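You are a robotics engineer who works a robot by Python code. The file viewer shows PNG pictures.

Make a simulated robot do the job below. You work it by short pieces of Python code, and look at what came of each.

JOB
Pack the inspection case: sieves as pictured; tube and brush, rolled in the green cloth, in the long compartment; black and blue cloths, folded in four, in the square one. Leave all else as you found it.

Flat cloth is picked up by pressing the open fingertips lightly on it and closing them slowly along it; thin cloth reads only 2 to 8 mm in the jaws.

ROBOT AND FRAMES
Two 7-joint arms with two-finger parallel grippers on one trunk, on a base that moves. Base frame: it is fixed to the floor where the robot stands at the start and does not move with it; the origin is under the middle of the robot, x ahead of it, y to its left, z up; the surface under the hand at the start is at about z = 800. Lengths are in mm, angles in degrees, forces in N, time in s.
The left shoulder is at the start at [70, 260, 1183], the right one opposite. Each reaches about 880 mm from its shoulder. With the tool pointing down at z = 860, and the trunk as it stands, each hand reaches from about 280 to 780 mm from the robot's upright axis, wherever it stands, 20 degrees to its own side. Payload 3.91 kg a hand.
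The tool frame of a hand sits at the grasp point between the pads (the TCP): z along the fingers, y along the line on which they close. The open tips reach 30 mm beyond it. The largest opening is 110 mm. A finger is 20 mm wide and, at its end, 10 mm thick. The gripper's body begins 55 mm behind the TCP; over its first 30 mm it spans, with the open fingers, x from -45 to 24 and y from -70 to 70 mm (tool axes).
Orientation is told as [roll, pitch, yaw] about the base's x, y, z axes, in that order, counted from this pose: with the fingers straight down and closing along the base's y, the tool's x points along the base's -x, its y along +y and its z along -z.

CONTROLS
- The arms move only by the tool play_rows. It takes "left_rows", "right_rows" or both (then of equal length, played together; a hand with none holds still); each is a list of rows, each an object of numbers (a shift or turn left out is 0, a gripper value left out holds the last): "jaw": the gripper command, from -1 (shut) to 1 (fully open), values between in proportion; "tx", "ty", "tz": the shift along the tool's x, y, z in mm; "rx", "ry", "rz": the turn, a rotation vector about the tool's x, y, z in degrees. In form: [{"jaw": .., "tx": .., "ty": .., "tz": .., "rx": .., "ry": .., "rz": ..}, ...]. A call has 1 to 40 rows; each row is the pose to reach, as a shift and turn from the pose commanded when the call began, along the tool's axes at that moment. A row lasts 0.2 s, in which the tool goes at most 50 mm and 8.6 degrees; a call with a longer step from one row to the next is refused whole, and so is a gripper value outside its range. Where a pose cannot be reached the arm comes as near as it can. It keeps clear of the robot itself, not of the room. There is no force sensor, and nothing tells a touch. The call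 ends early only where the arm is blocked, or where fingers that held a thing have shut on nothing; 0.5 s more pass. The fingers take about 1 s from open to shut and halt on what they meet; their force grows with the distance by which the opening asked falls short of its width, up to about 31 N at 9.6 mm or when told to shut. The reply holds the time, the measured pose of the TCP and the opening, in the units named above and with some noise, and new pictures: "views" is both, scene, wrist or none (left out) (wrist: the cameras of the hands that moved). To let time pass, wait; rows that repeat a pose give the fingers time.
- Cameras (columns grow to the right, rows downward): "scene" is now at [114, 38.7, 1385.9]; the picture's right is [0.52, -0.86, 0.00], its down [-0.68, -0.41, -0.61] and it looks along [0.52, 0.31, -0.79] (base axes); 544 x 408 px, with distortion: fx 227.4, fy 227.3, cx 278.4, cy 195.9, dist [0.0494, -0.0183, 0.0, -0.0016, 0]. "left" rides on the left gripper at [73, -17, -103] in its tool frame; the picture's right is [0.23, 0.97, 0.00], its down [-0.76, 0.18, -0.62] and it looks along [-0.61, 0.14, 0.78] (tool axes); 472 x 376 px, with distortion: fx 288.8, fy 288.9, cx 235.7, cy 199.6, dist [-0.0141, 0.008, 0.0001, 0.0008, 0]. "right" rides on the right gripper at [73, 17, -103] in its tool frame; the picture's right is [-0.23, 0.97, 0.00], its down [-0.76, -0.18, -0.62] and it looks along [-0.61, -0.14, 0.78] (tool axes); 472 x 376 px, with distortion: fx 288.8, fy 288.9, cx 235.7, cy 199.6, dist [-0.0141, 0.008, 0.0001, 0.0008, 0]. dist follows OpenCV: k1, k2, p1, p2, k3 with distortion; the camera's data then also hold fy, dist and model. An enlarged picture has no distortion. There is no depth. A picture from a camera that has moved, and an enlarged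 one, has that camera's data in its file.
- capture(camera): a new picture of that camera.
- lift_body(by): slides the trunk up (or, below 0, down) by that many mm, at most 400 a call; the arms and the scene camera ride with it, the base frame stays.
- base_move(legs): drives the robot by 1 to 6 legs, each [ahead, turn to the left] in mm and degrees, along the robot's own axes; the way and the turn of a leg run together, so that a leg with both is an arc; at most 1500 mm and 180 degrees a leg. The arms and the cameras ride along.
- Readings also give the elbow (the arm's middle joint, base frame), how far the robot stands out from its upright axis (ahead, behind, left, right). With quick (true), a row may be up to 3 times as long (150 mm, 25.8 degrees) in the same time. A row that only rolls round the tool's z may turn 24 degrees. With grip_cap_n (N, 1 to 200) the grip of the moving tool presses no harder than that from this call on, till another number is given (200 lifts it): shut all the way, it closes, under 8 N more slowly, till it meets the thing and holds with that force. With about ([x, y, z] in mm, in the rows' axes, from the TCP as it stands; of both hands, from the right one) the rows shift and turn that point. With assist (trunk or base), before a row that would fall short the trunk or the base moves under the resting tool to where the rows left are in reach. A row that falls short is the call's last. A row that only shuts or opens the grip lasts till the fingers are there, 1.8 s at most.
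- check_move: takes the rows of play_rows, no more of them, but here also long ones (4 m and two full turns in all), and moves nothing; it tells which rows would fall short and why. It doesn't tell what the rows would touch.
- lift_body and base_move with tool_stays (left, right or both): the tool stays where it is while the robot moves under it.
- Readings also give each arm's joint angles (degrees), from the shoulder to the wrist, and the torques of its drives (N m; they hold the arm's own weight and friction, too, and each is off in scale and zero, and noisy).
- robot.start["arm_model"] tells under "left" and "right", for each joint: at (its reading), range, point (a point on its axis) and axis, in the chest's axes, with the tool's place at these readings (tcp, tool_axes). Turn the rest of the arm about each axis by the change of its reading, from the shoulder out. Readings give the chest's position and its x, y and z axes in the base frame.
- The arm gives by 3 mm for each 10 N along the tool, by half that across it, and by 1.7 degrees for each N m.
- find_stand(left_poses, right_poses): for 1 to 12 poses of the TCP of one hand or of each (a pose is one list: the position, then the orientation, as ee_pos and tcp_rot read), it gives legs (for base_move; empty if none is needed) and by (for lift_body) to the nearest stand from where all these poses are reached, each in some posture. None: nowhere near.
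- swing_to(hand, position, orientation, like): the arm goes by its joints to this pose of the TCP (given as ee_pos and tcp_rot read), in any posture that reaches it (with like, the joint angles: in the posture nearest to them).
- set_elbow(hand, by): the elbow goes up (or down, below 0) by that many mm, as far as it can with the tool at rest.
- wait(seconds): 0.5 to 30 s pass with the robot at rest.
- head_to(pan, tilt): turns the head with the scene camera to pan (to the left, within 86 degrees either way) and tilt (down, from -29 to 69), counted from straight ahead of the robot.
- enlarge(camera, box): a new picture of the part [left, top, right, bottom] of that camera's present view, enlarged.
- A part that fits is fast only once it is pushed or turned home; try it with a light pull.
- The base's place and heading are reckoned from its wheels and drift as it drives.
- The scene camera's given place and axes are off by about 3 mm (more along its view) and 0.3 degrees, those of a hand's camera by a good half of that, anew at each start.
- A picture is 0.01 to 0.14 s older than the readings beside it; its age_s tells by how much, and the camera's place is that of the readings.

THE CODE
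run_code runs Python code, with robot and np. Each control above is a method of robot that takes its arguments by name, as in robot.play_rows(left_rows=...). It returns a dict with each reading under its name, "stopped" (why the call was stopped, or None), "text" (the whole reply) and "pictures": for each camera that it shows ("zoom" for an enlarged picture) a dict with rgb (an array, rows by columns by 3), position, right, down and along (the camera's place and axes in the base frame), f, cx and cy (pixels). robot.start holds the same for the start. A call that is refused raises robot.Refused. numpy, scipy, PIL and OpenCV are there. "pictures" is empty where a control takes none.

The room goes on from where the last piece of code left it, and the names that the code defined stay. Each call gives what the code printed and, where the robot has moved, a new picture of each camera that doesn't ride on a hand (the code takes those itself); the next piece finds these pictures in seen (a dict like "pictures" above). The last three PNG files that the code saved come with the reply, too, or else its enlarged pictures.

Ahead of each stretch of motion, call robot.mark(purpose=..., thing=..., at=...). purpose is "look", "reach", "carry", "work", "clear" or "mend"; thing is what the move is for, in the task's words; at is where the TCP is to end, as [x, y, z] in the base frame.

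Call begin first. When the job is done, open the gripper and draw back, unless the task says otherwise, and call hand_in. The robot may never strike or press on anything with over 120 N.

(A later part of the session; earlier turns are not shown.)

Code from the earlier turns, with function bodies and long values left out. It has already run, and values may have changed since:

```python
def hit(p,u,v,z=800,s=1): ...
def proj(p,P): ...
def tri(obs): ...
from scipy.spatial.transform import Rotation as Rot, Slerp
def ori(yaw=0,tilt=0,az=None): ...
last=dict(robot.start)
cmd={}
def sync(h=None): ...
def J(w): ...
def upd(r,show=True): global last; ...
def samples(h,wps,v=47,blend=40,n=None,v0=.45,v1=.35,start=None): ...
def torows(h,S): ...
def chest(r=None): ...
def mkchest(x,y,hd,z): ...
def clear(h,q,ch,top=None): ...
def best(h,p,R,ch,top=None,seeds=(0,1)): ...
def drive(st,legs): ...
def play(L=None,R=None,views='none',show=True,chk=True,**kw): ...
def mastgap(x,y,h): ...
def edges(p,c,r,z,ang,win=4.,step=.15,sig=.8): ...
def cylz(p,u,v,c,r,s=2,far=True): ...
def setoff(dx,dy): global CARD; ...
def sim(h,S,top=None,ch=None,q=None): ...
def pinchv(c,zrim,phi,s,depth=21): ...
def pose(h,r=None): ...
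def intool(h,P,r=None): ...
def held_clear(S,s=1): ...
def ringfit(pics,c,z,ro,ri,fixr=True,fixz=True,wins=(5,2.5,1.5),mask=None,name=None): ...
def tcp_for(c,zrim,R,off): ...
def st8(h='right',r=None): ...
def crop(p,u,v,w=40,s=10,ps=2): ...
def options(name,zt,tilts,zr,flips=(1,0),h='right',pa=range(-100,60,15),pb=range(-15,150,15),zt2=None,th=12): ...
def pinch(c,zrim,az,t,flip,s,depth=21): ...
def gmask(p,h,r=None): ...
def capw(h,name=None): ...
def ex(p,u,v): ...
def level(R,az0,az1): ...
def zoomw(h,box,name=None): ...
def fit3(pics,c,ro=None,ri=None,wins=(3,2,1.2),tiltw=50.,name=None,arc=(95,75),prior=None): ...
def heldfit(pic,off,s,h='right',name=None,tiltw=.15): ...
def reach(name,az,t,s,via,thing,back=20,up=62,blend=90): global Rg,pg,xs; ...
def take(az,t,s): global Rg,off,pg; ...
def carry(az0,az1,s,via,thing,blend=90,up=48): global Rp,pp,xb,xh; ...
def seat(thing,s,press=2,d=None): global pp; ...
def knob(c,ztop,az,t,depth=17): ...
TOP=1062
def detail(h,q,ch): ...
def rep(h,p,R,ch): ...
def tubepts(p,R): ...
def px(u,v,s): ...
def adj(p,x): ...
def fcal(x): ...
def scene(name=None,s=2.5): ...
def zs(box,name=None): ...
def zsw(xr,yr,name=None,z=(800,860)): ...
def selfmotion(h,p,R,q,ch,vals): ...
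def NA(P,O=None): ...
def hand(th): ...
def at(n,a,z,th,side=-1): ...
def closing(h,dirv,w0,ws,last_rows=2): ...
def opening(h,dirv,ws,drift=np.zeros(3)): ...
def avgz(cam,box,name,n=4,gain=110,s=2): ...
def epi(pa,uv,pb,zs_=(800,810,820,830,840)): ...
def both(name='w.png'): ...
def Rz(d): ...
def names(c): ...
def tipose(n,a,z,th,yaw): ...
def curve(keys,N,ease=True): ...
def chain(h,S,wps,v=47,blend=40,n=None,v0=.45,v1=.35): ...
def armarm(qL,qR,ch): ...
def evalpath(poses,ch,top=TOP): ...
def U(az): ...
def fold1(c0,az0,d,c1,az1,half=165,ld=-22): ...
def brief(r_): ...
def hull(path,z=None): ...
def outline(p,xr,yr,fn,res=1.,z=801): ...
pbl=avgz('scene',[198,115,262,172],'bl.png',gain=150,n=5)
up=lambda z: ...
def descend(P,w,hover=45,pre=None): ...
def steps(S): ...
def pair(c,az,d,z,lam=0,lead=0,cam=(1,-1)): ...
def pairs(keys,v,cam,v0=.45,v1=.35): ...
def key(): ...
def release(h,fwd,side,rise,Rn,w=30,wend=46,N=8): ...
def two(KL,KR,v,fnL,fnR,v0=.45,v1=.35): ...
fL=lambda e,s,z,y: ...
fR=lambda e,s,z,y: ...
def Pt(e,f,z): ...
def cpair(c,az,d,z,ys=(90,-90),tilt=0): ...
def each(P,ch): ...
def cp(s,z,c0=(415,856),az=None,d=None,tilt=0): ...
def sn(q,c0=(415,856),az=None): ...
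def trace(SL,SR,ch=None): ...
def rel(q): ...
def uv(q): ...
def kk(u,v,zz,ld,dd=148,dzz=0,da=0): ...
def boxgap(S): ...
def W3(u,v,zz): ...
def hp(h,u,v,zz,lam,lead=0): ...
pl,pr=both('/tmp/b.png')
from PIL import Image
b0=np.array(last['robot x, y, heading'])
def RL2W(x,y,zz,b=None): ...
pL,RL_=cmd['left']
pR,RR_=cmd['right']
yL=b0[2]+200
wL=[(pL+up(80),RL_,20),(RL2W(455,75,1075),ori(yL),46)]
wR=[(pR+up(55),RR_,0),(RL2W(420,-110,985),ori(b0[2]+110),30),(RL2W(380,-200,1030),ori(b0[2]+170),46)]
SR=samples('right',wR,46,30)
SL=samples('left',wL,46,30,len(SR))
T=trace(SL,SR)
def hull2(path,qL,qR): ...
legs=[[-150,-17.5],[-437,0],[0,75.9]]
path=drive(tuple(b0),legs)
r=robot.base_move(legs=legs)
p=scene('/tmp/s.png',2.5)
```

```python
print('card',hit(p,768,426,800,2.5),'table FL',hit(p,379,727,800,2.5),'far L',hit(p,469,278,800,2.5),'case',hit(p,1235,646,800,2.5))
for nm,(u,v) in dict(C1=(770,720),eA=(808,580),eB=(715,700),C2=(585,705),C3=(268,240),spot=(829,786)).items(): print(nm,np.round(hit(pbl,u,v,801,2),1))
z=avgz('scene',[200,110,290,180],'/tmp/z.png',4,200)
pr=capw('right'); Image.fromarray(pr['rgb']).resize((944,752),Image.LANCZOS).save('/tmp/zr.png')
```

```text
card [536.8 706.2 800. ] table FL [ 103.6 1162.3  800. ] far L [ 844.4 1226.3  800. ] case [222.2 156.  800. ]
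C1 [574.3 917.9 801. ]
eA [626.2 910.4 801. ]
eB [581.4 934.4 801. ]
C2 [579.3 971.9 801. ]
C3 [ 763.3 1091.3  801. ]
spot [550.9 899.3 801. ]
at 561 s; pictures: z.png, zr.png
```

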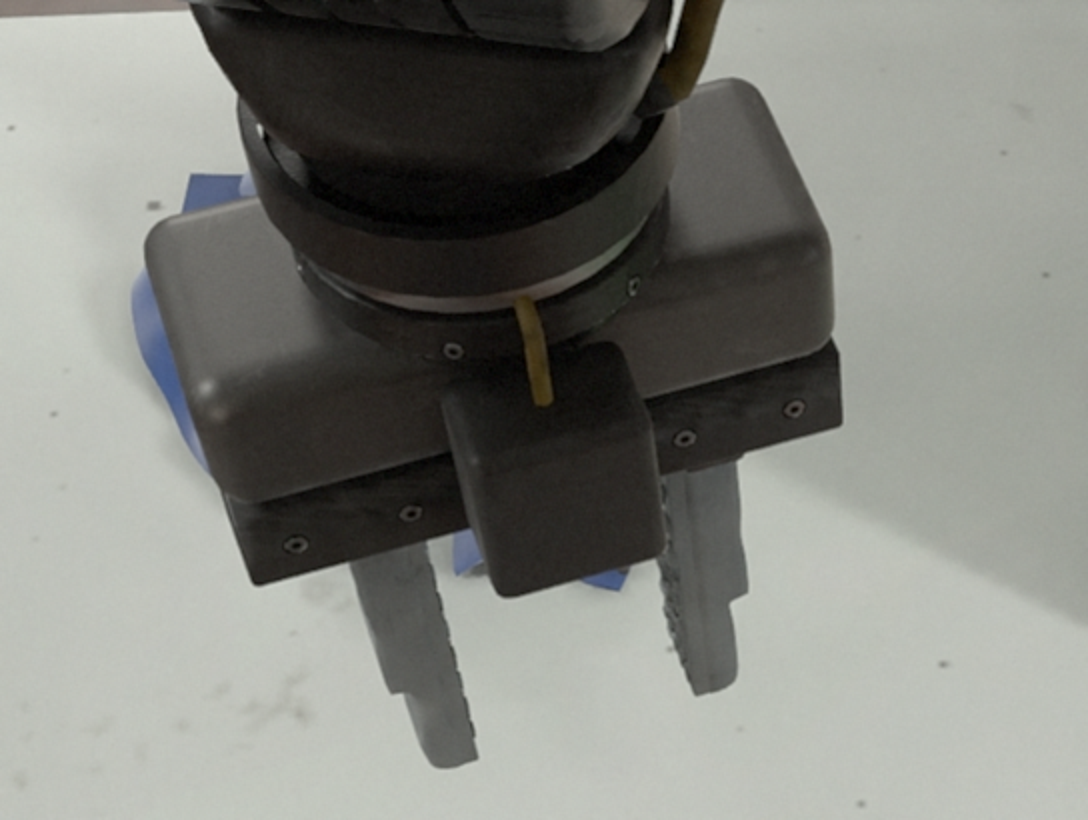

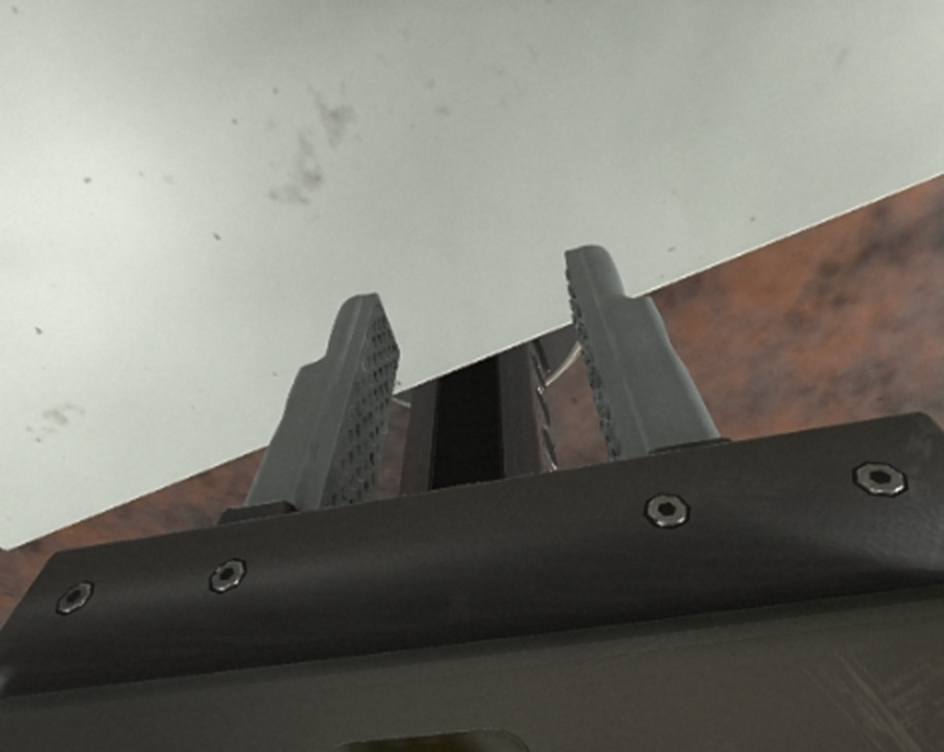

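```python
setoff(-2,13); RING=np.array([347.,92.])
def tipose(x,y,zz,yaw,lean=0,ldir=180):
    "fingertips at x,y,zz; wrist leans by lean towards heading ldir"
    R_=Rot.from_rotvec(U(ldir+90)*np.radians(lean)).as_matrix()@ori(yaw)
    return np.array([x,y,zz],float)-30*R_[:,2],R_
ch=chest()
for lean in (0,8,15):
    Pq=tipose(600,922,801,84,lean); b_=best('left',*Pq,ch,TOP); print(lean,Pq[0].round(),b_[1] if b_[1] is None else b_[1].round(),b_[2])
pL,RL_=cmd['left']
wL=[tipose(500,905,985,140,5)+(46,),tipose(598,918,895,84,6)+(46,)]
SL=samples('left',wL,46,30); print(len(SL),sim('left',SL,TOP))
print(robot.check_move(left_rows=torows('left',SL+[tipose(600,922,800,84,0)+(0.,)]))['text'])
```

```text
0 [600. 922. 831.] None None
8 [596. 922. 831.] None None
15 [592. 922. 830.] [  73.   -6. -123.   27.  -49.    8. -142.] {'card': np.float64(103.15351311398308), 'stack': np.float64(731.0638246365883), 'stackH': np.float64(700.5589268024187), 'low': np.float64(15.443111173623151), 'chest': np.float64(275.1318638840282)}
17 {'card': 106, 'stack': 704, 'stackH': 665, 'low': 122, 'chest': 252, 'margin': 2, 'err': np.float64(0.2), 'q': [89, -9, -145, 38, -44, 34, -122]}
left hand would fall short: row 18 (row 18: joint 3 at its end (1 is at the shoulder); short by 72.0 mm and 6.0 degrees; the last pose is in reach with the trunk moved by -50.0 mm; with assist the robot looks for a place from which the rows are in reach)
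at 561 s; pictures: scene
```

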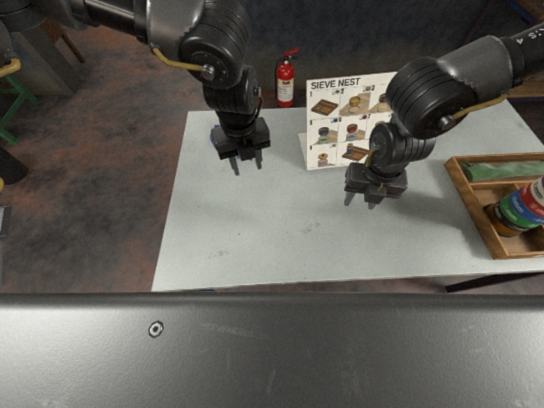

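```python
robot.mark(purpose='reach',thing='blue cloth',at=[598,918,925])
r=robot.lift_body(by=-75); upd(r,False); sync()
wL=[tipose(500,905,945,140,0)+(46,),tipose(598,918,900,84,0)+(46,)]
SL=samples('left',wL,46,30); print(len(SL),sim('left',SL,TOP))
r=play(L=SL)
pl=capw('left'); Image.fromarray(pl['rgb']).resize((1180,940),Image.LANCZOS).save('/tmp/zl.png')
z=avgz('scene',[200,105,290,175],'/tmp/z.png',4,170)
```

```text
17 {'card': 101, 'stack': 695, 'stackH': 661, 'low': 133, 'chest': 252, 'margin': 2, 'err': np.float64(4.2), 'q': [91, -14, -145, 22, -62, 50, -138]}
Traceback (most recent call last):
  File "code266", line 5, in <module>
    r=play(L=SL)
  File "code22", line 9, in play
    if 'fall short' in t: raise RuntimeError('NOT MOVED: '+t)
                          ^^^^^^^^^^^^^^^^^^^^^^^^^^^^^^^^^^^
RuntimeError: NOT MOVED: left hand would fall short: row 17 (row 17: joint 3 at its end (1 is at the shoulder); short by 4.0 mm and 2.0 degrees; another posture of the arm reaches the last pose; with assist the robot looks for a place from which the rows are in reach)
at 562 s; pictures: scene
```

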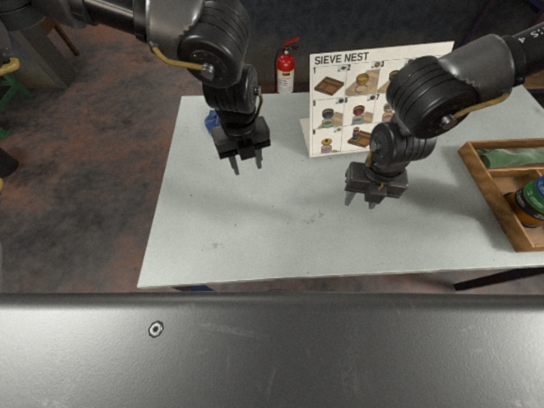

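```python
r=robot.base_move(legs=[[50,0]]); upd(r,False); sync(); print(r['stopped'],r['robot x, y, heading'])
wL=[tipose(520,905,945,140,0)+(46,),tipose(598,918,900,84,0)+(46,)]
SL=samples('left',wL,46,30); print(len(SL),sim('left',SL,TOP))
r=play(L=SL)
pl=capw('left'); Image.fromarray(pl['rgb']).resize((1180,940),Image.LANCZOS).save('/tmp/zl.png')
z=avgz('scene',[190,100,290,175],'/tmp/z.png',4,170)
```

```text
None [-46.7, 802.1, 1.2]
17 {'card': 100, 'stack': 701, 'stackH': 666, 'low': 134, 'chest': 251, 'margin': 2, 'err': np.float64(0.1), 'q': [104, -5, -145, 62, -42, 37, -112]}
t 567.8 stopped None
  left [598.9, 918.0, 929.5] [0.4, 0.0, 84.0] w 45.9 elb [395.0, 1033.0, 1271.0] q [98.8, -2.1, -129.6, 54.6, -60.8, 29.8, -126.0]
  right [341.2, 609.7, 954.8] [-0.1, 0.0, 171.7] w 47.0 elb [369.0, 408.0, 1338.0] q [110.0, 25.9, -122.8, 134.6, -60.5, -2.9, 22.3]
  chest [-45.8, 800.2, 1232.9] base [-46.9, 802.1, 1.2]
at 568 s; pictures: scene, zl.png, z.png
```

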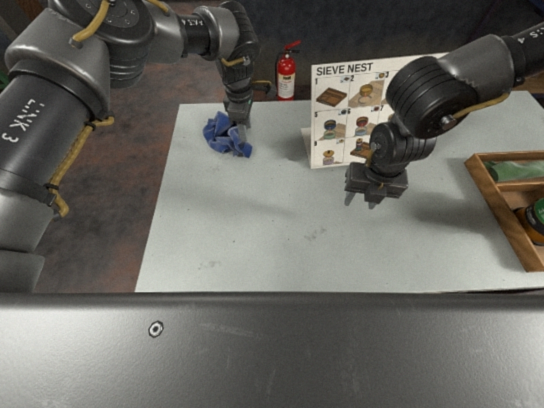

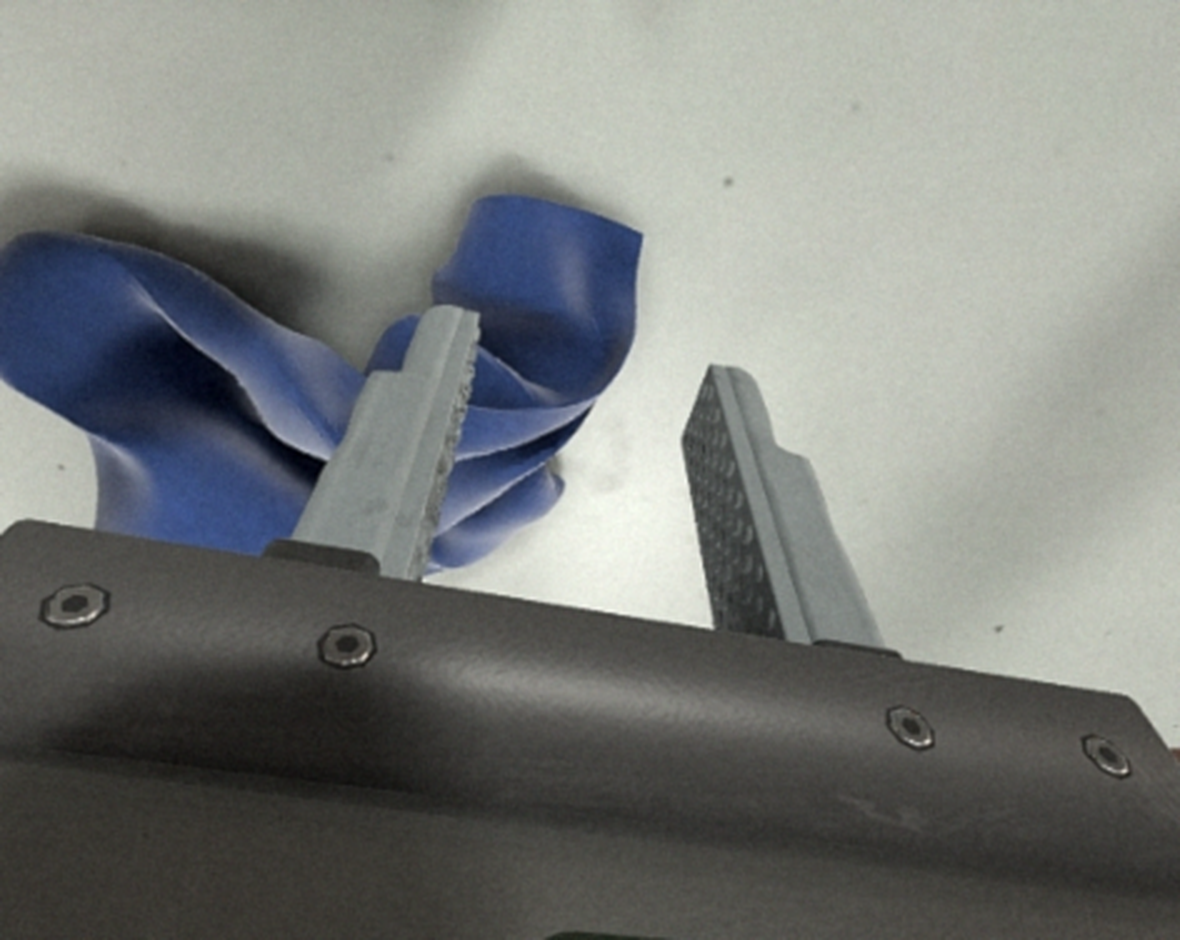

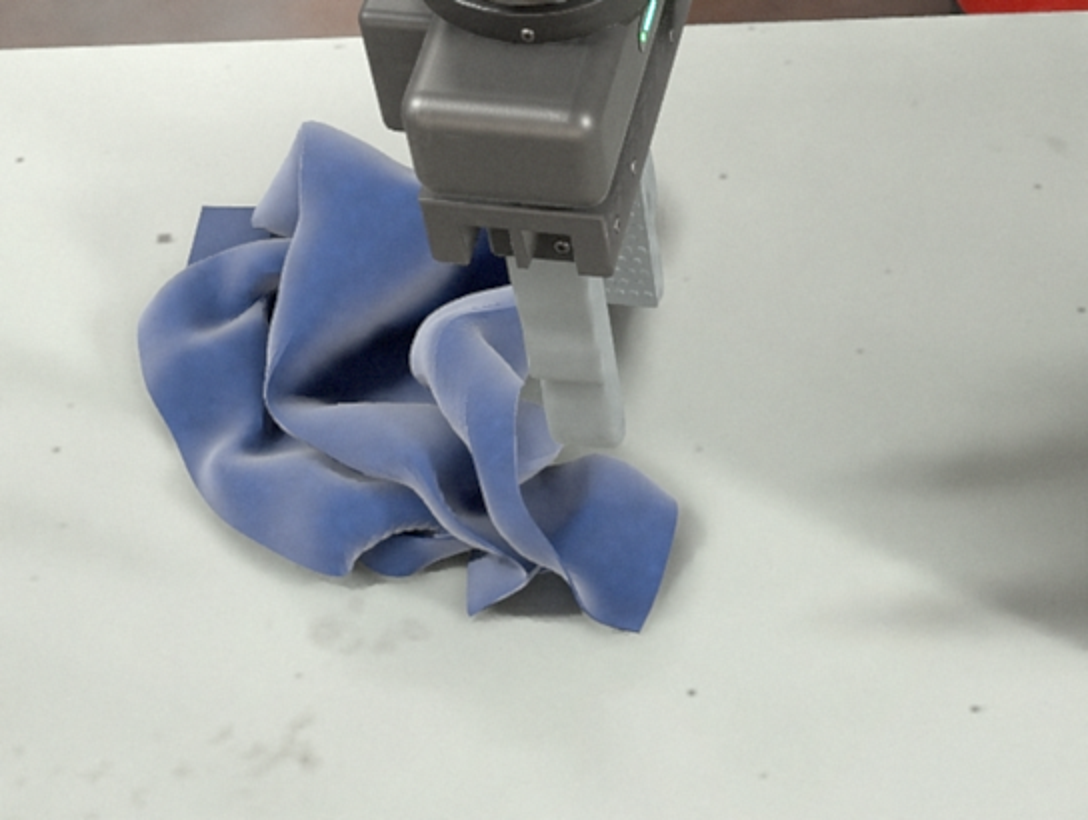

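```python
for nm,A_,B_ in [('C1',(643,234),(639,632)),('hump',(485,196),(678,507)),('C2',(560,483),(468,616))]:
    print(nm,tri([(pl,*A_,2.5),(z,*B_,2)]))
for nm,(u,v) in dict(C1=(643,234),eB1=(637,300),eB2=(632,350),foot=(435,290)).items(): print(nm,hit(pl,u,v,801,2.5).round(1))
```

```text
C1 (array([580. , 920.6, 794.8]), [1.4, 1.4])
hump (array([631.2, 913.1, 797.5]), [0.3, 0.3])
C2 (array([589.8, 990.8, 809.5]), [19.3, 19.3])
C1 [580.6 917.2 801. ]
eB1 [578.9 939.2 801. ]
eB2 [577.5 957.7 801. ]
foot [646.2 943.9 801. ]
at 568 s; pictures: none, as the robot has not moved
```

```python
RB=ori(87); tg=np.array([580.6,917.2,830.2])+U(-3)*(8+21)+U(87)*8
robot.mark(purpose='reach',thing='blue cloth',at=list(np.round(tg)))
S=samples('left',[(tg+up(45),RB,42),(tg+up(14),RB,42)],35,20,None,.45,.4)+[(tg+up(dz),RB,J(42)) for dz in (7,2.5,0,0)]
S+=[(tg-U(-3)*(42-max(w,3))/2,RB,J(w)) for w in (39,36,33,30,27,24,21,18,15,12,8,4,0)]; S+=[S[-1]]*2
r=play(L=S); st8('left')
a=avgz('left',[150,90,330,234],'/tmp/zl.png',3,150)
z=avgz('scene',[190,100,290,175],'/tmp/z.png',4,170)
```

```text
t 577.3 stopped None
  left [591.8, 924.4, 832.6] [-0.3, -0.2, 86.9] w 3.3 elb [394.0, 1030.0, 1192.0] q [86.5, -2.3, -125.9, 46.6, -60.1, 20.5, -128.8]
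  right [340.7, 609.6, 954.9] [-0.1, 0.0, 171.7] w 47.0 elb [369.0, 408.0, 1338.0] q [110.0, 25.9, -122.8, 134.6, -60.5, -2.9, 22.3]
  chest [-46.5, 800.0, 1232.9] base [-46.9, 802.1, 1.2]
  cmd [590.5 924.7 830.2] meas-cmd [ 1.3 -0.3  2.4] rot err [ 0.2 -0.3 -0.1] w 3.3 tq [17.36, -0.51, 2.43, -1.27, -0.27, 0.08, 0.09]
at 577 s; pictures: scene, zl.png, z.png
```

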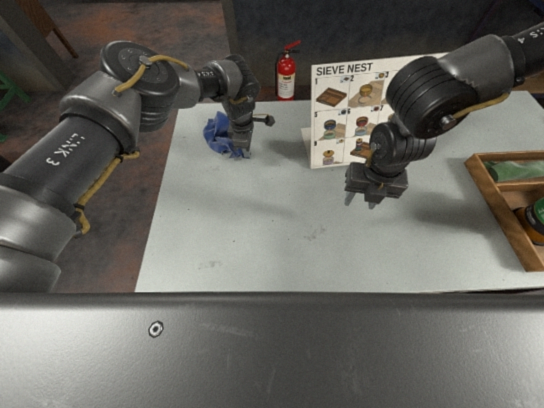

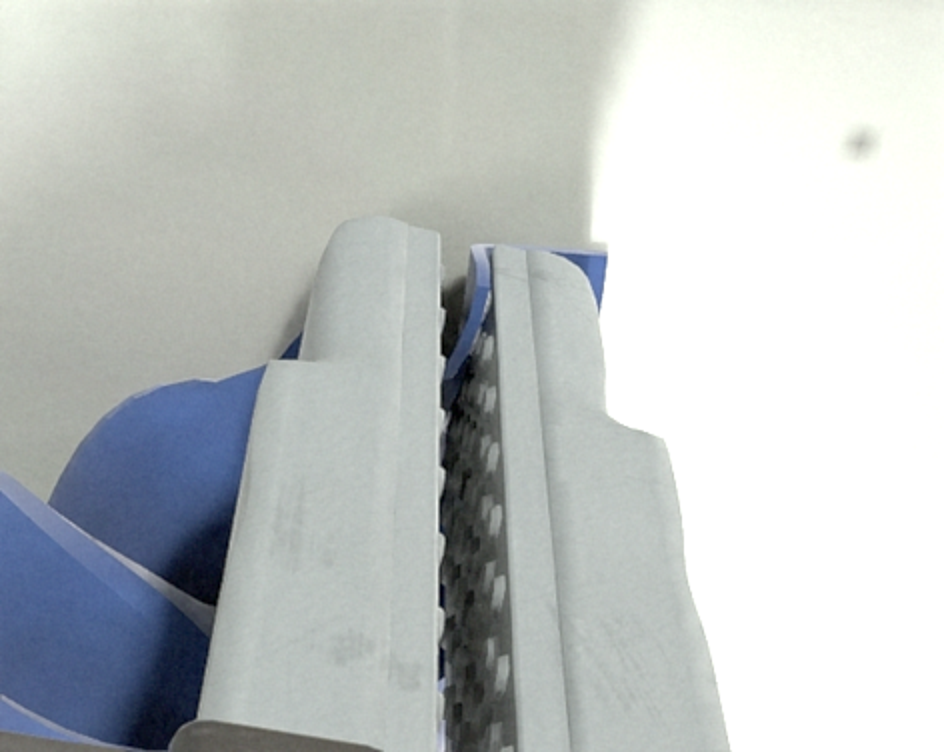

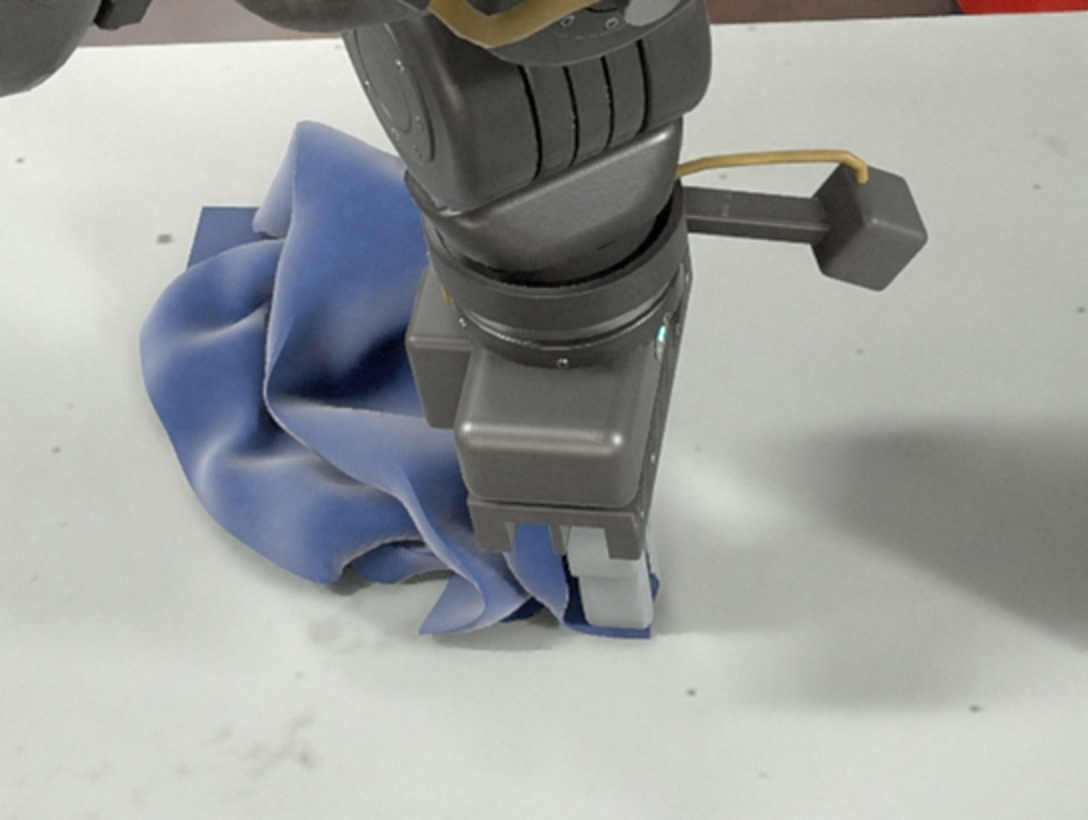

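```python
pL,RL_=cmd['left']
wL=[(pL+up(12),RL_,None),tipose(570,935,900,92)+(None,),tipose(500,950,1030,115)+(None,),tipose(450,950,1125,135)+(None,)]
SL=samples('left',wL,32,30,None,.25,.5); print(len(SL),sim('left',SL,TOP))
robot.mark(purpose='work',thing='blue cloth',at=[450,950,1325])
r=play(L=SL)
assert r['left_width']>2
r=robot.lift_body(by=170); upd(r,True); sync()
p=scene('/tmp/s.png',2.5)
pl,pr=both('/tmp/b.png')
```

```text
14 {'card': 99, 'stack': 738, 'stackH': 713, 'low': 42, 'chest': 259, 'margin': 2, 'err': np.float64(0.1), 'q': [122, 19, -103, 101, -82, 30, -55]}
t 580.6 stopped None
  left [451.4, 950.3, 1154.7] [0.3, -0.1, 135.2] w 2.6 elb [308.0, 1151.0, 1461.0] q [130.1, 16.7, -115.8, 102.9, -68.5, 34.6, -52.0]
  right [341.2, 609.8, 954.7] [-0.1, -0.1, 171.7] w 47.0 elb [369.0, 408.0, 1338.0] q [110.0, 25.9, -122.8, 134.6, -60.5, -2.9, 22.3]
  chest [-45.7, 800.3, 1232.9] base [-46.9, 802.1, 1.2]
t 583.4 stopped None
  left [451.9, 950.4, 1323.6] [0.3, -0.1, 135.2] w 2.6 elb [308.0, 1151.0, 1631.0] q [130.0, 16.7, -115.9, 102.9, -68.4, 34.5, -52.1]
  right [341.7, 609.6, 1124.1] [-0.1, -0.1, 171.7] w 47.0 elb [369.0, 408.0, 1508.0] q [110.1, 25.9, -123.0, 134.5, -60.4, -2.9, 22.2]
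  chest [-45.3, 800.4, 1402.6] base [-46.9, 802.1, 1.2]
at 584 s; pictures: scene, s.png, b.png
```

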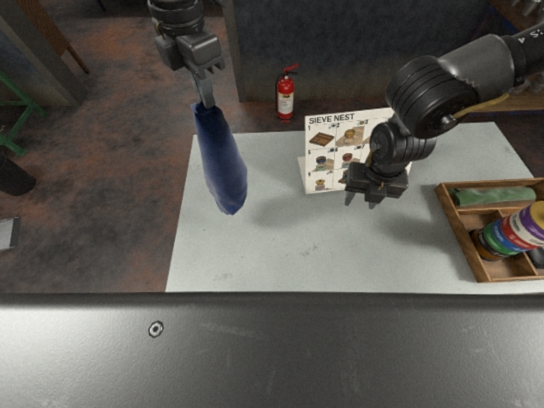

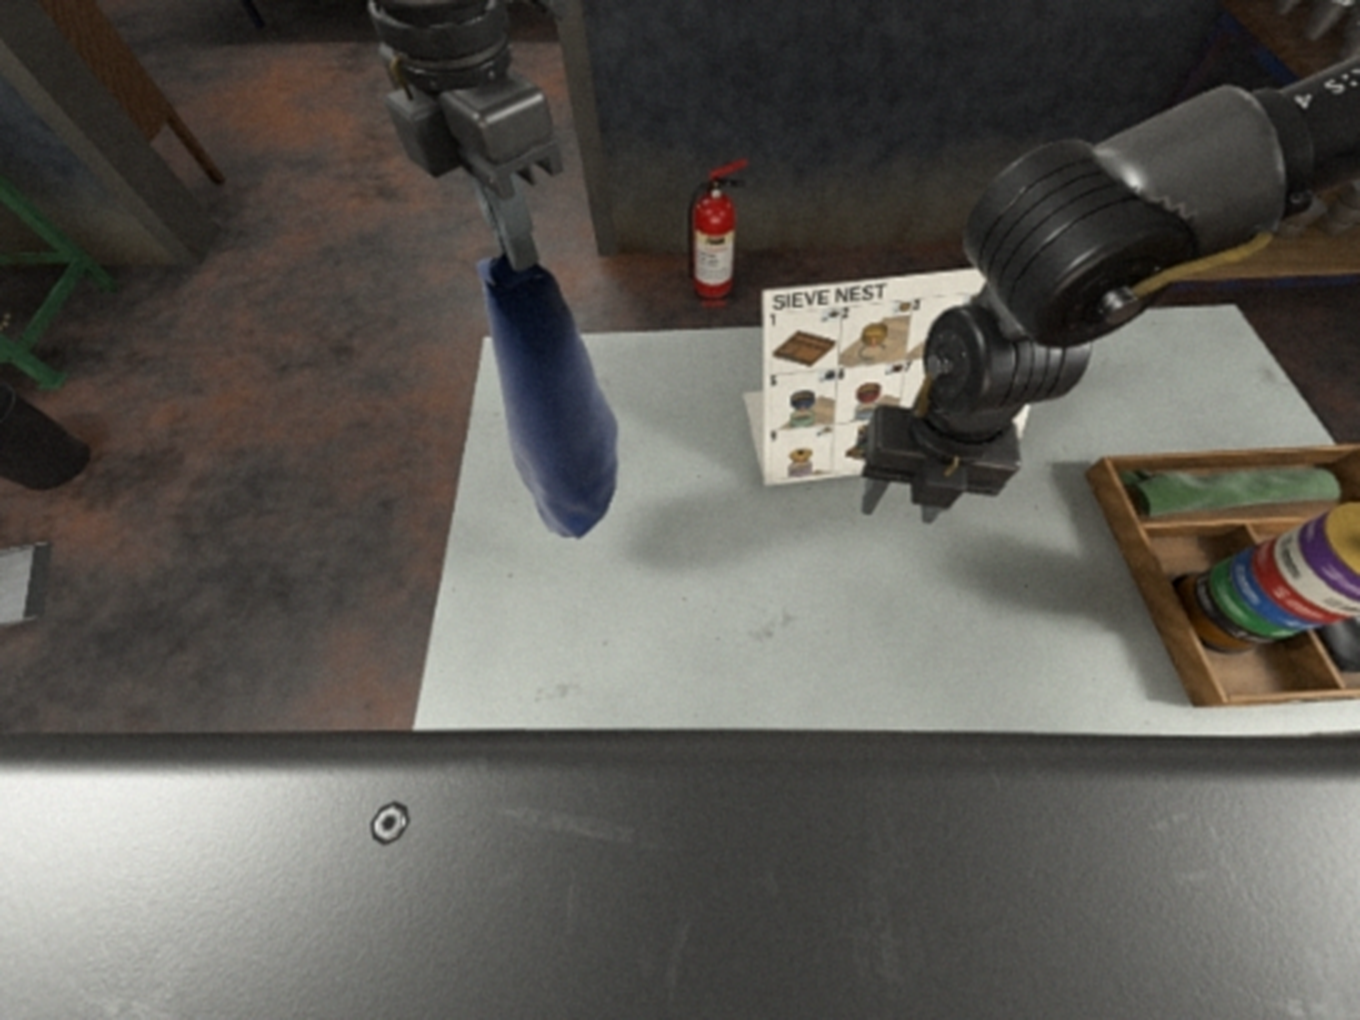

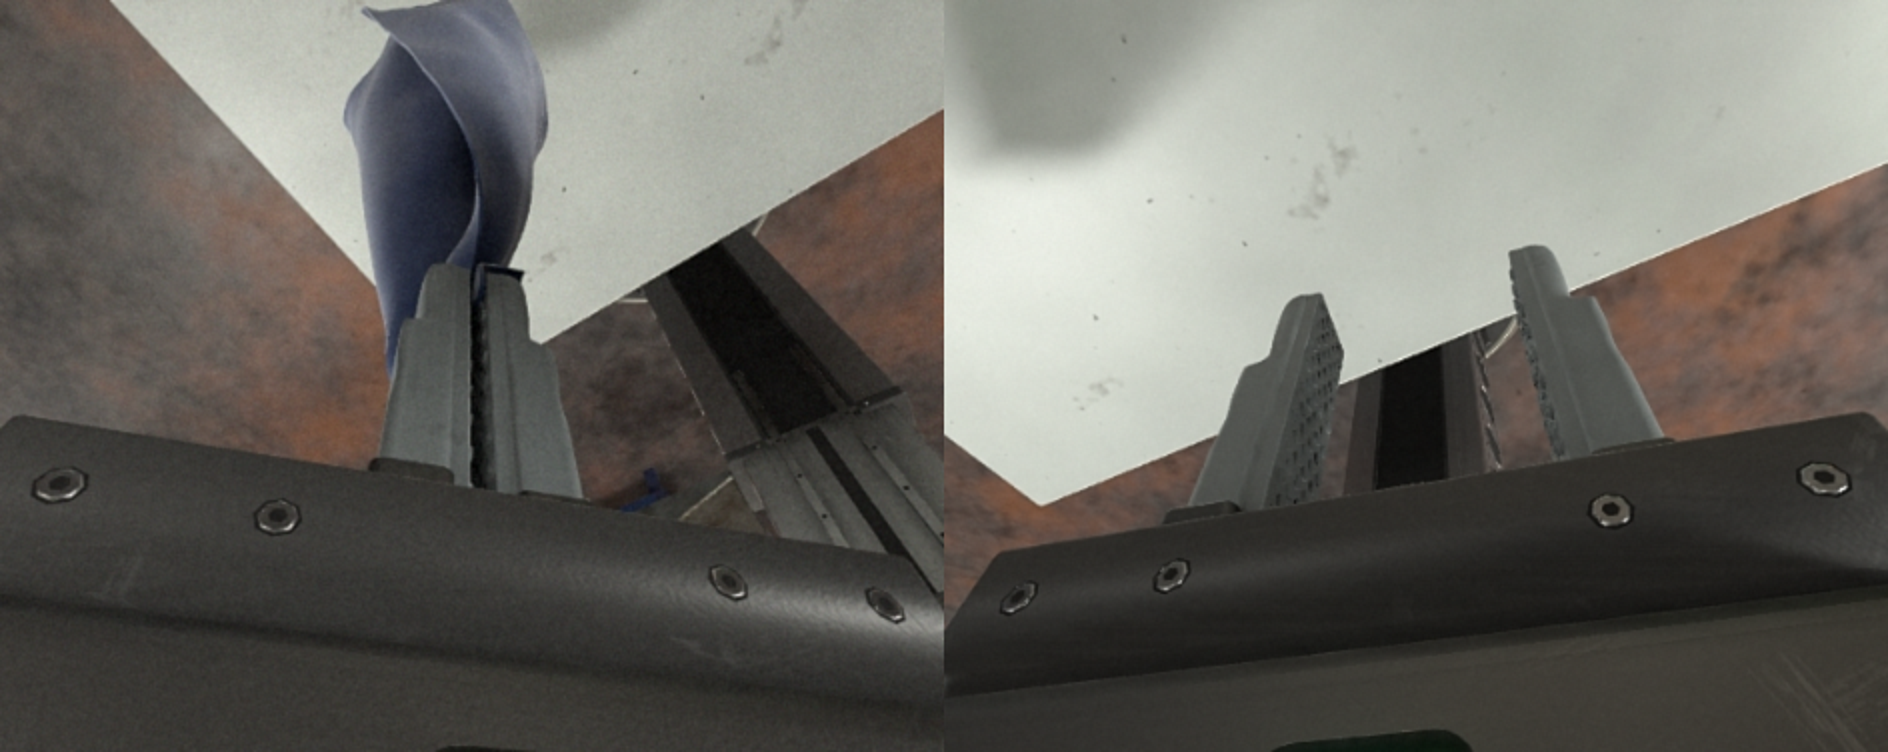

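```python
a=avgz('left',[150,0,300,150],'/tmp/zl.png',5,170)
z=avgz('scene',[160,90,290,230],'/tmp/z.png',5,130)
for zz in (980,1000,1020,1040): print(zz,hit(pl,363,8,zz,2).round(), proj(z,hit(pl,363,8,zz,2)[None])*2)
```

```text
980 [521. 987. 980.] [[553.9 458.2]]
1000 [ 521.  983. 1000.] [[553.1 437.1]]
1020 [ 521.  980. 1020.] [[552.3 415. ]]
1040 [ 520.  976. 1040.] [[551.4 391.8]]
at 586 s; pictures: zl.png, z.png
```

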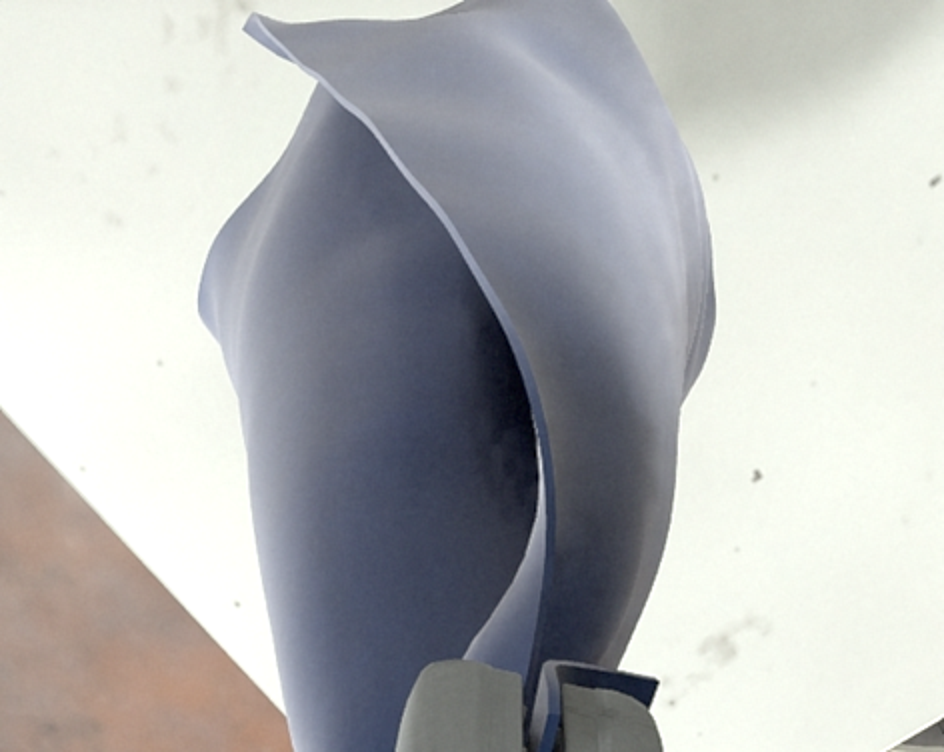

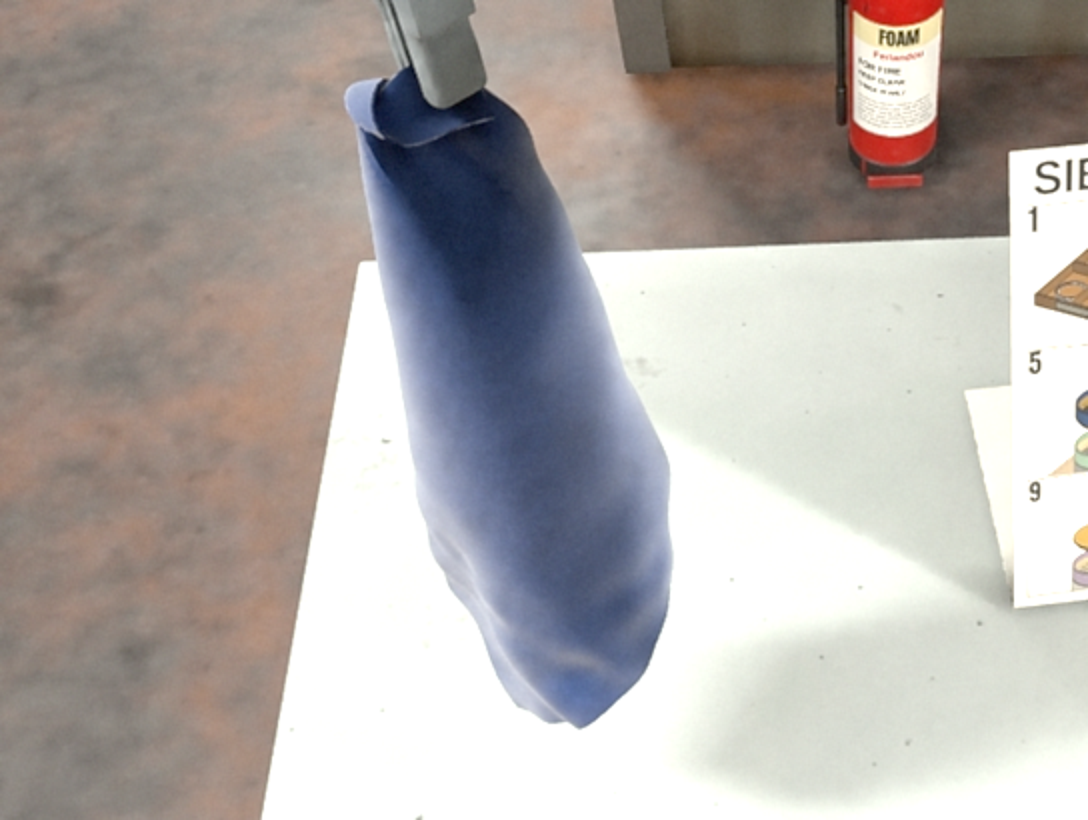

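```python
for u,v,zz in [(250,20,1010),(330,22,1005),(420,18,1000),(470,0,1000),(610,0,990),(370,120,1080),(460,250,1150),(205,290,980)]: print((u,v),hit(a,u,v,zz,2).round())
def hpose(tip,psi,pitch=0,cam=1):
    "fingers along heading psi, pitched down by pitch; cam=+1: camera above, -1: below"
    zt=U(psi)*np.cos(np.radians(pitch))-up(np.sin(np.radians(pitch))); xt=cam*(U(psi)*np.sin(np.radians(pitch))+up(np.cos(np.radians(pitch))))
    R_=np.c_[xt,np.cross(zt,xt),zt]; return np.array(tip,float)-30*zt,R_
pL,RL_=cmd['left']
for c_ in [(400,1000),(380,1020)]:
  for yw in (20,5):
    S=samples('left',[tipose((450+c_[0])/2,(950+c_[1])/2,1294,75)+(None,),tipose(*c_,1294,yw)+(None,)],46,20); print(c_,yw,sim('left',S,TOP))
pR,RR_=cmd['right']
for cam in (1,-1):
  for psi in (85,100,115):
    w=[hpose((385,800,1050),psi,50,cam)+(60,),hpose((395,860,1010),psi,10,cam)+(60,),hpose((390,930,1010),psi,0,cam)+(60,)]
    S=samples('right',w,46,20); print(cam,psi,len(S),sim('right',S,TOP))
```

```text
(250, 20) [ 521.  982. 1010.]
(330, 22) [ 511.  967. 1005.]
(420, 18) [ 500.  948. 1000.]
(470, 0) [ 496.  936. 1000.]
(610, 0) [477. 907. 990.]
(370, 120) [ 493.  960. 1080.]
(460, 250) [ 474.  948. 1150.]
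(205, 290) [ 478. 1038.  980.]
(400, 1000) 20 {'card': 417, 'stack': 853, 'stackH': 810, 'low': 527, 'chest': 219, 'margin': 11, 'err': np.float64(0.1), 'q': [140, 24, -125, 119, -58, 34, -161]}
(400, 1000) 5 {'card': 417, 'stack': 853, 'stackH': 810, 'low': 527, 'chest': 209, 'margin': 2, 'err': np.float64(5.3), 'q': [150, 14, -145, 120, -34, 36, -170]}
(380, 1020) 20 {'card': 417, 'stack': 853, 'stackH': 815, 'low': 527, 'chest': 200, 'margin': 12, 'err': np.float64(0.1), 'q': [141, 28, -124, 123, -60, 33, -160]}
(380, 1020) 5 {'card': 417, 'stack': 853, 'stackH': 815, 'low': 527, 'chest': 188, 'margin': 2, 'err': np.float64(7.3), 'q': [152, 17, -145, 125, -36, 34, -170]}
1 85 21 {'card': 172, 'stack': 212, 'stackH': 415, 'low': 104, 'chest': 180, 'margin': 9, 'err': np.float64(0.2), 'q': [47, 20, -103, 86, 18, 20, -130]}
1 100 23 {'card': 146, 'stack': 241, 'stackH': 415, 'low': 104, 'chest': 184, 'margin': 9, 'err': np.float64(0.2), 'q': [52, 17, -102, 75, 8, 38, -128]}
1 115 25 {'card': 99, 'stack': 284, 'stackH': 414, 'low': 104, 'chest': 188, 'margin': 9, 'err': np.float64(0.2), 'q': [56, 10, -103, 60, -4, 59, -131]}
-1 85 20 {'card': 182, 'stack': 209, 'stackH': 414, 'low': 52, 'chest': 186, 'margin': 11, 'err': np.float64(0.2), 'q': [46, 20, -101, 86, 16, 20, 49]}
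-1 100 19 {'card': 146, 'stack': 234, 'stackH': 415, 'low': 52, 'chest': 201, 'margin': 11, 'err': np.float64(0.2), 'q': [50, 17, -99, 75, 3, 38, 49]}
-1 115 17 {'card': 99, 'stack': 277, 'stackH': 416, 'low': 52, 'chest': 203, 'margin': 12, 'err': np.float64(0.0), 'q': [55, 10, -98, 59, -12, 59, 43]}
at 586 s; pictures: none, as the robot has not moved
```

```python
wL=[tipose(418,985,1294,75)+(None,),tipose(385,1020,1294,15)+(None,)]
wR=[hpose((375,740,1060),100,50,-1)+(55,),hpose((398,820,1018),105,12,-1)+(55,),hpose((402,852,1012),105,0,-1)+(55,)]
n=max(len(samples('left',wL,38,20)),len(samples('right',wR,44,20)))
SL=samples('left',wL,38,20,n,.35,.25); SR=samples('right',wR,44,20,n)
T=trace(SL,SR); print(n,[o[0] for o in T],T[-1],sim('right',SR,TOP))
robot.mark(purpose='reach',thing='blue cloth',at=list(np.round(SR[-1][0])))
r=play(L=SL,R=SR)
pl,pr=both('/tmp/b.png')
z=avgz('scene',[140,110,310,260],'/tmp/z.png',3,150)
```

```text
20 [232, 238, 246, 242, 242, 245, 250, 256, 265, 273, 283, 294, 313, 320, 330, 341, 354, 365, 371, 374] (374, np.float64(0.0), np.float64(0.0), [141, 27, -125, 122, -59, 33, -166], [53, 24, -100, 74, 1, 51, 49]) {'card': 129, 'stack': 232, 'stackH': 410, 'low': 54, 'chest': 200, 'margin': 11, 'err': np.float64(0.2), 'q': [53, 24, -100, 74, 1, 51, 49]}
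t 590.6 stopped None
  left [384.2, 1019.7, 1325.1] [0.0, -0.4, 15.1] w 2.6 elb [248.0, 1218.0, 1662.0] q [140.9, 27.3, -124.4, 122.6, -59.6, 32.8, -165.6]
  right [408.7, 822.6, 1012.4] [-102.4, -89.8, -152.5] w 55.9 elb [315.0, 422.0, 1183.0] q [53.0, 24.1, -99.2, 74.2, -1.0, 50.5, 47.5]
  chest [-45.9, 800.1, 1402.7] base [-46.9, 802.1, 1.2]
at 592 s; pictures: scene, b.png, z.png
```

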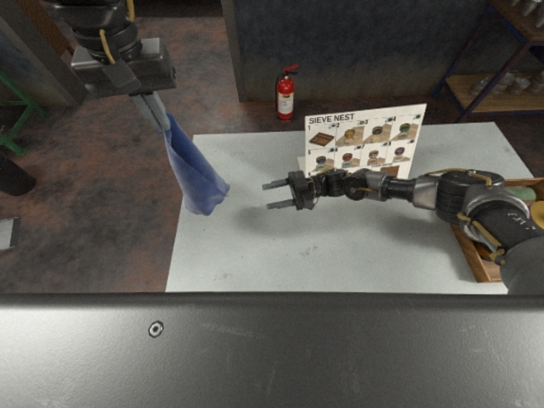

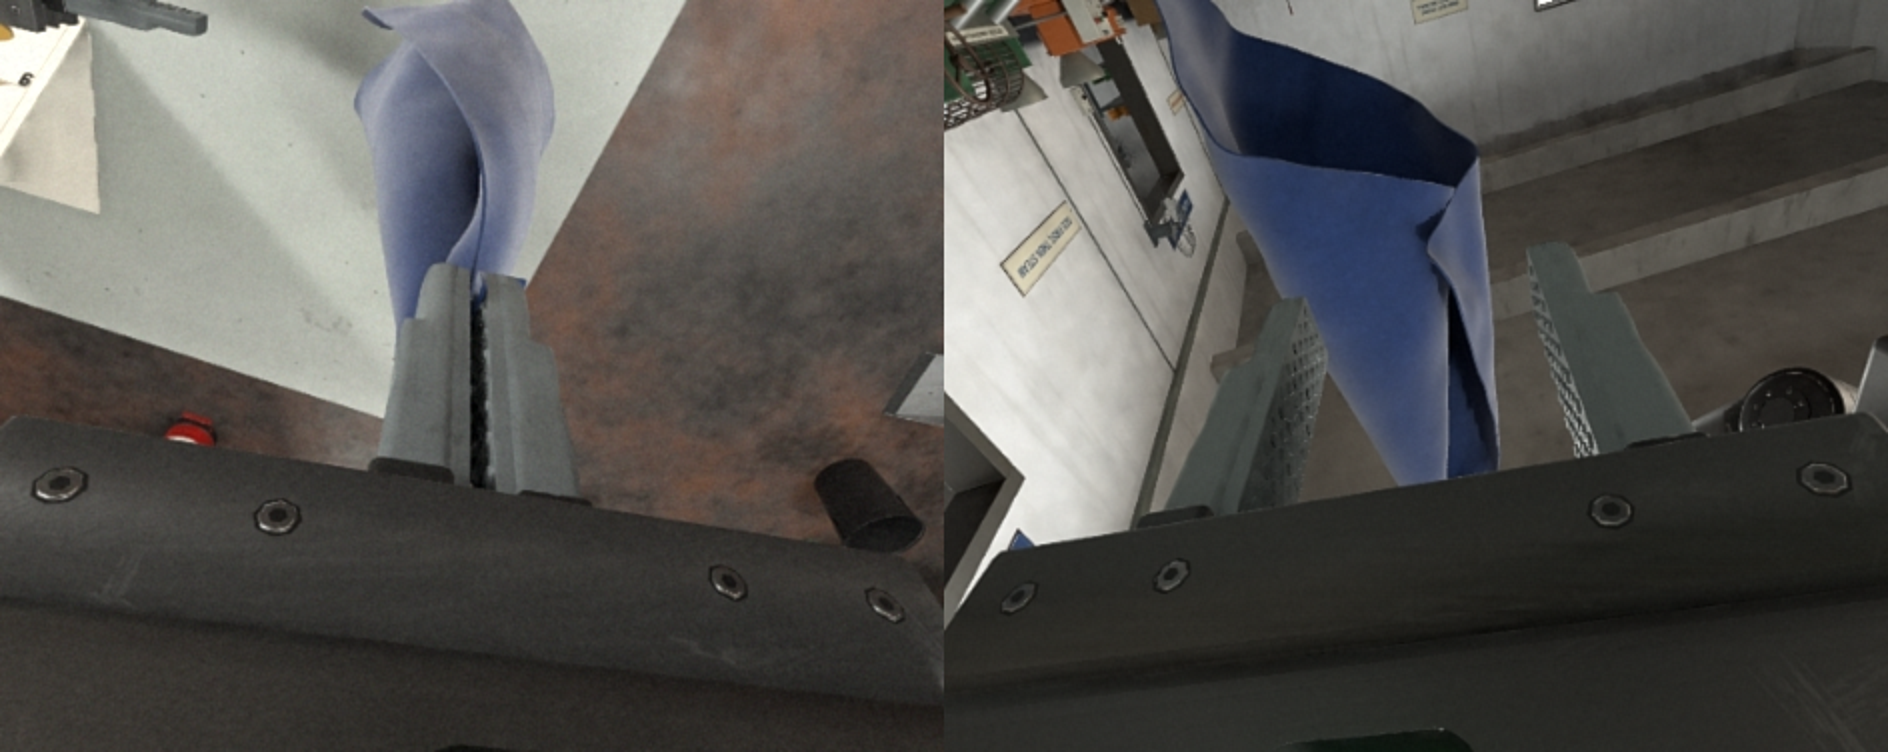

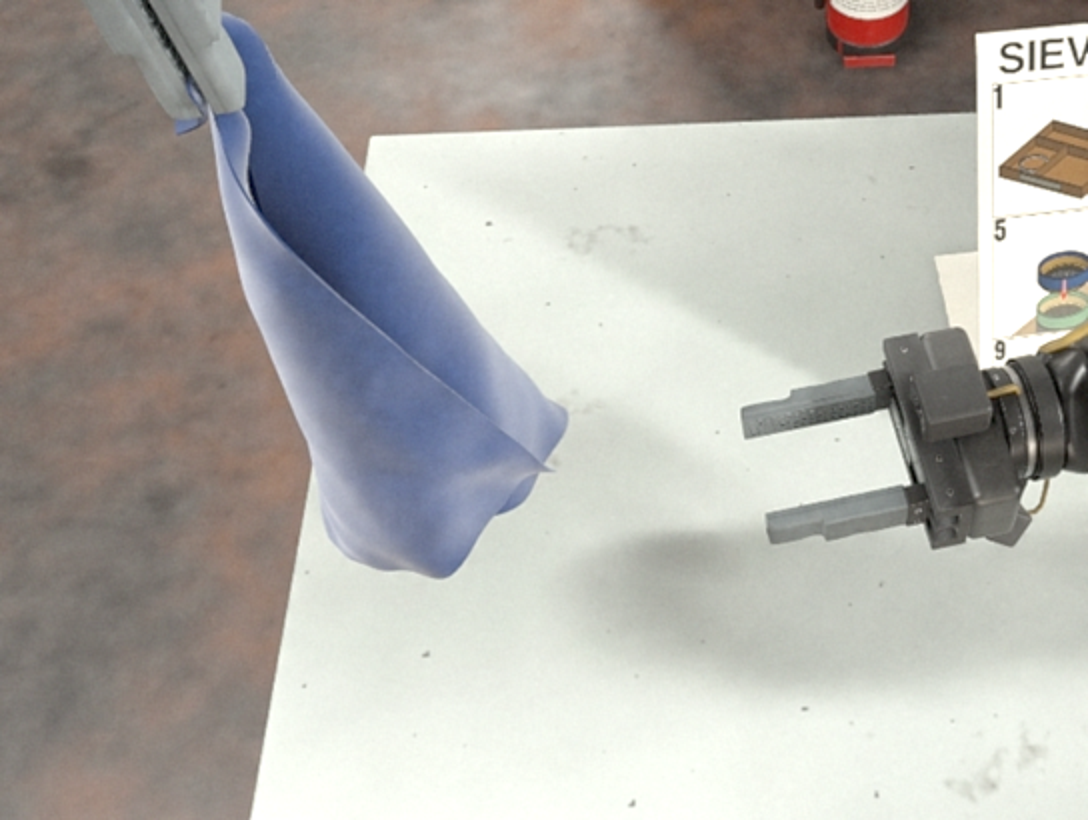

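```python
pl,pr=both('/tmp/b.png')
b=avgz('right',[180,50,300,170],'/tmp/zr.png',2,150)
a=avgz('left',[160,0,290,104],'/tmp/zl.png',2,190)
print(tri([(pl,363,10,2),(pr,1428-944,237,2)]),tri([(pl,363,10,2),(pr,1428-944,237,2),(z,553,471,2)]))
```

```text
(array([ 375.5,  944.5, 1034.8]), [0.2, 0.2]) (array([ 376.2,  950.3, 1041. ]), [5.4, 3.9, 6.2])
at 592 s; pictures: b.png, zr.png, zl.png
```

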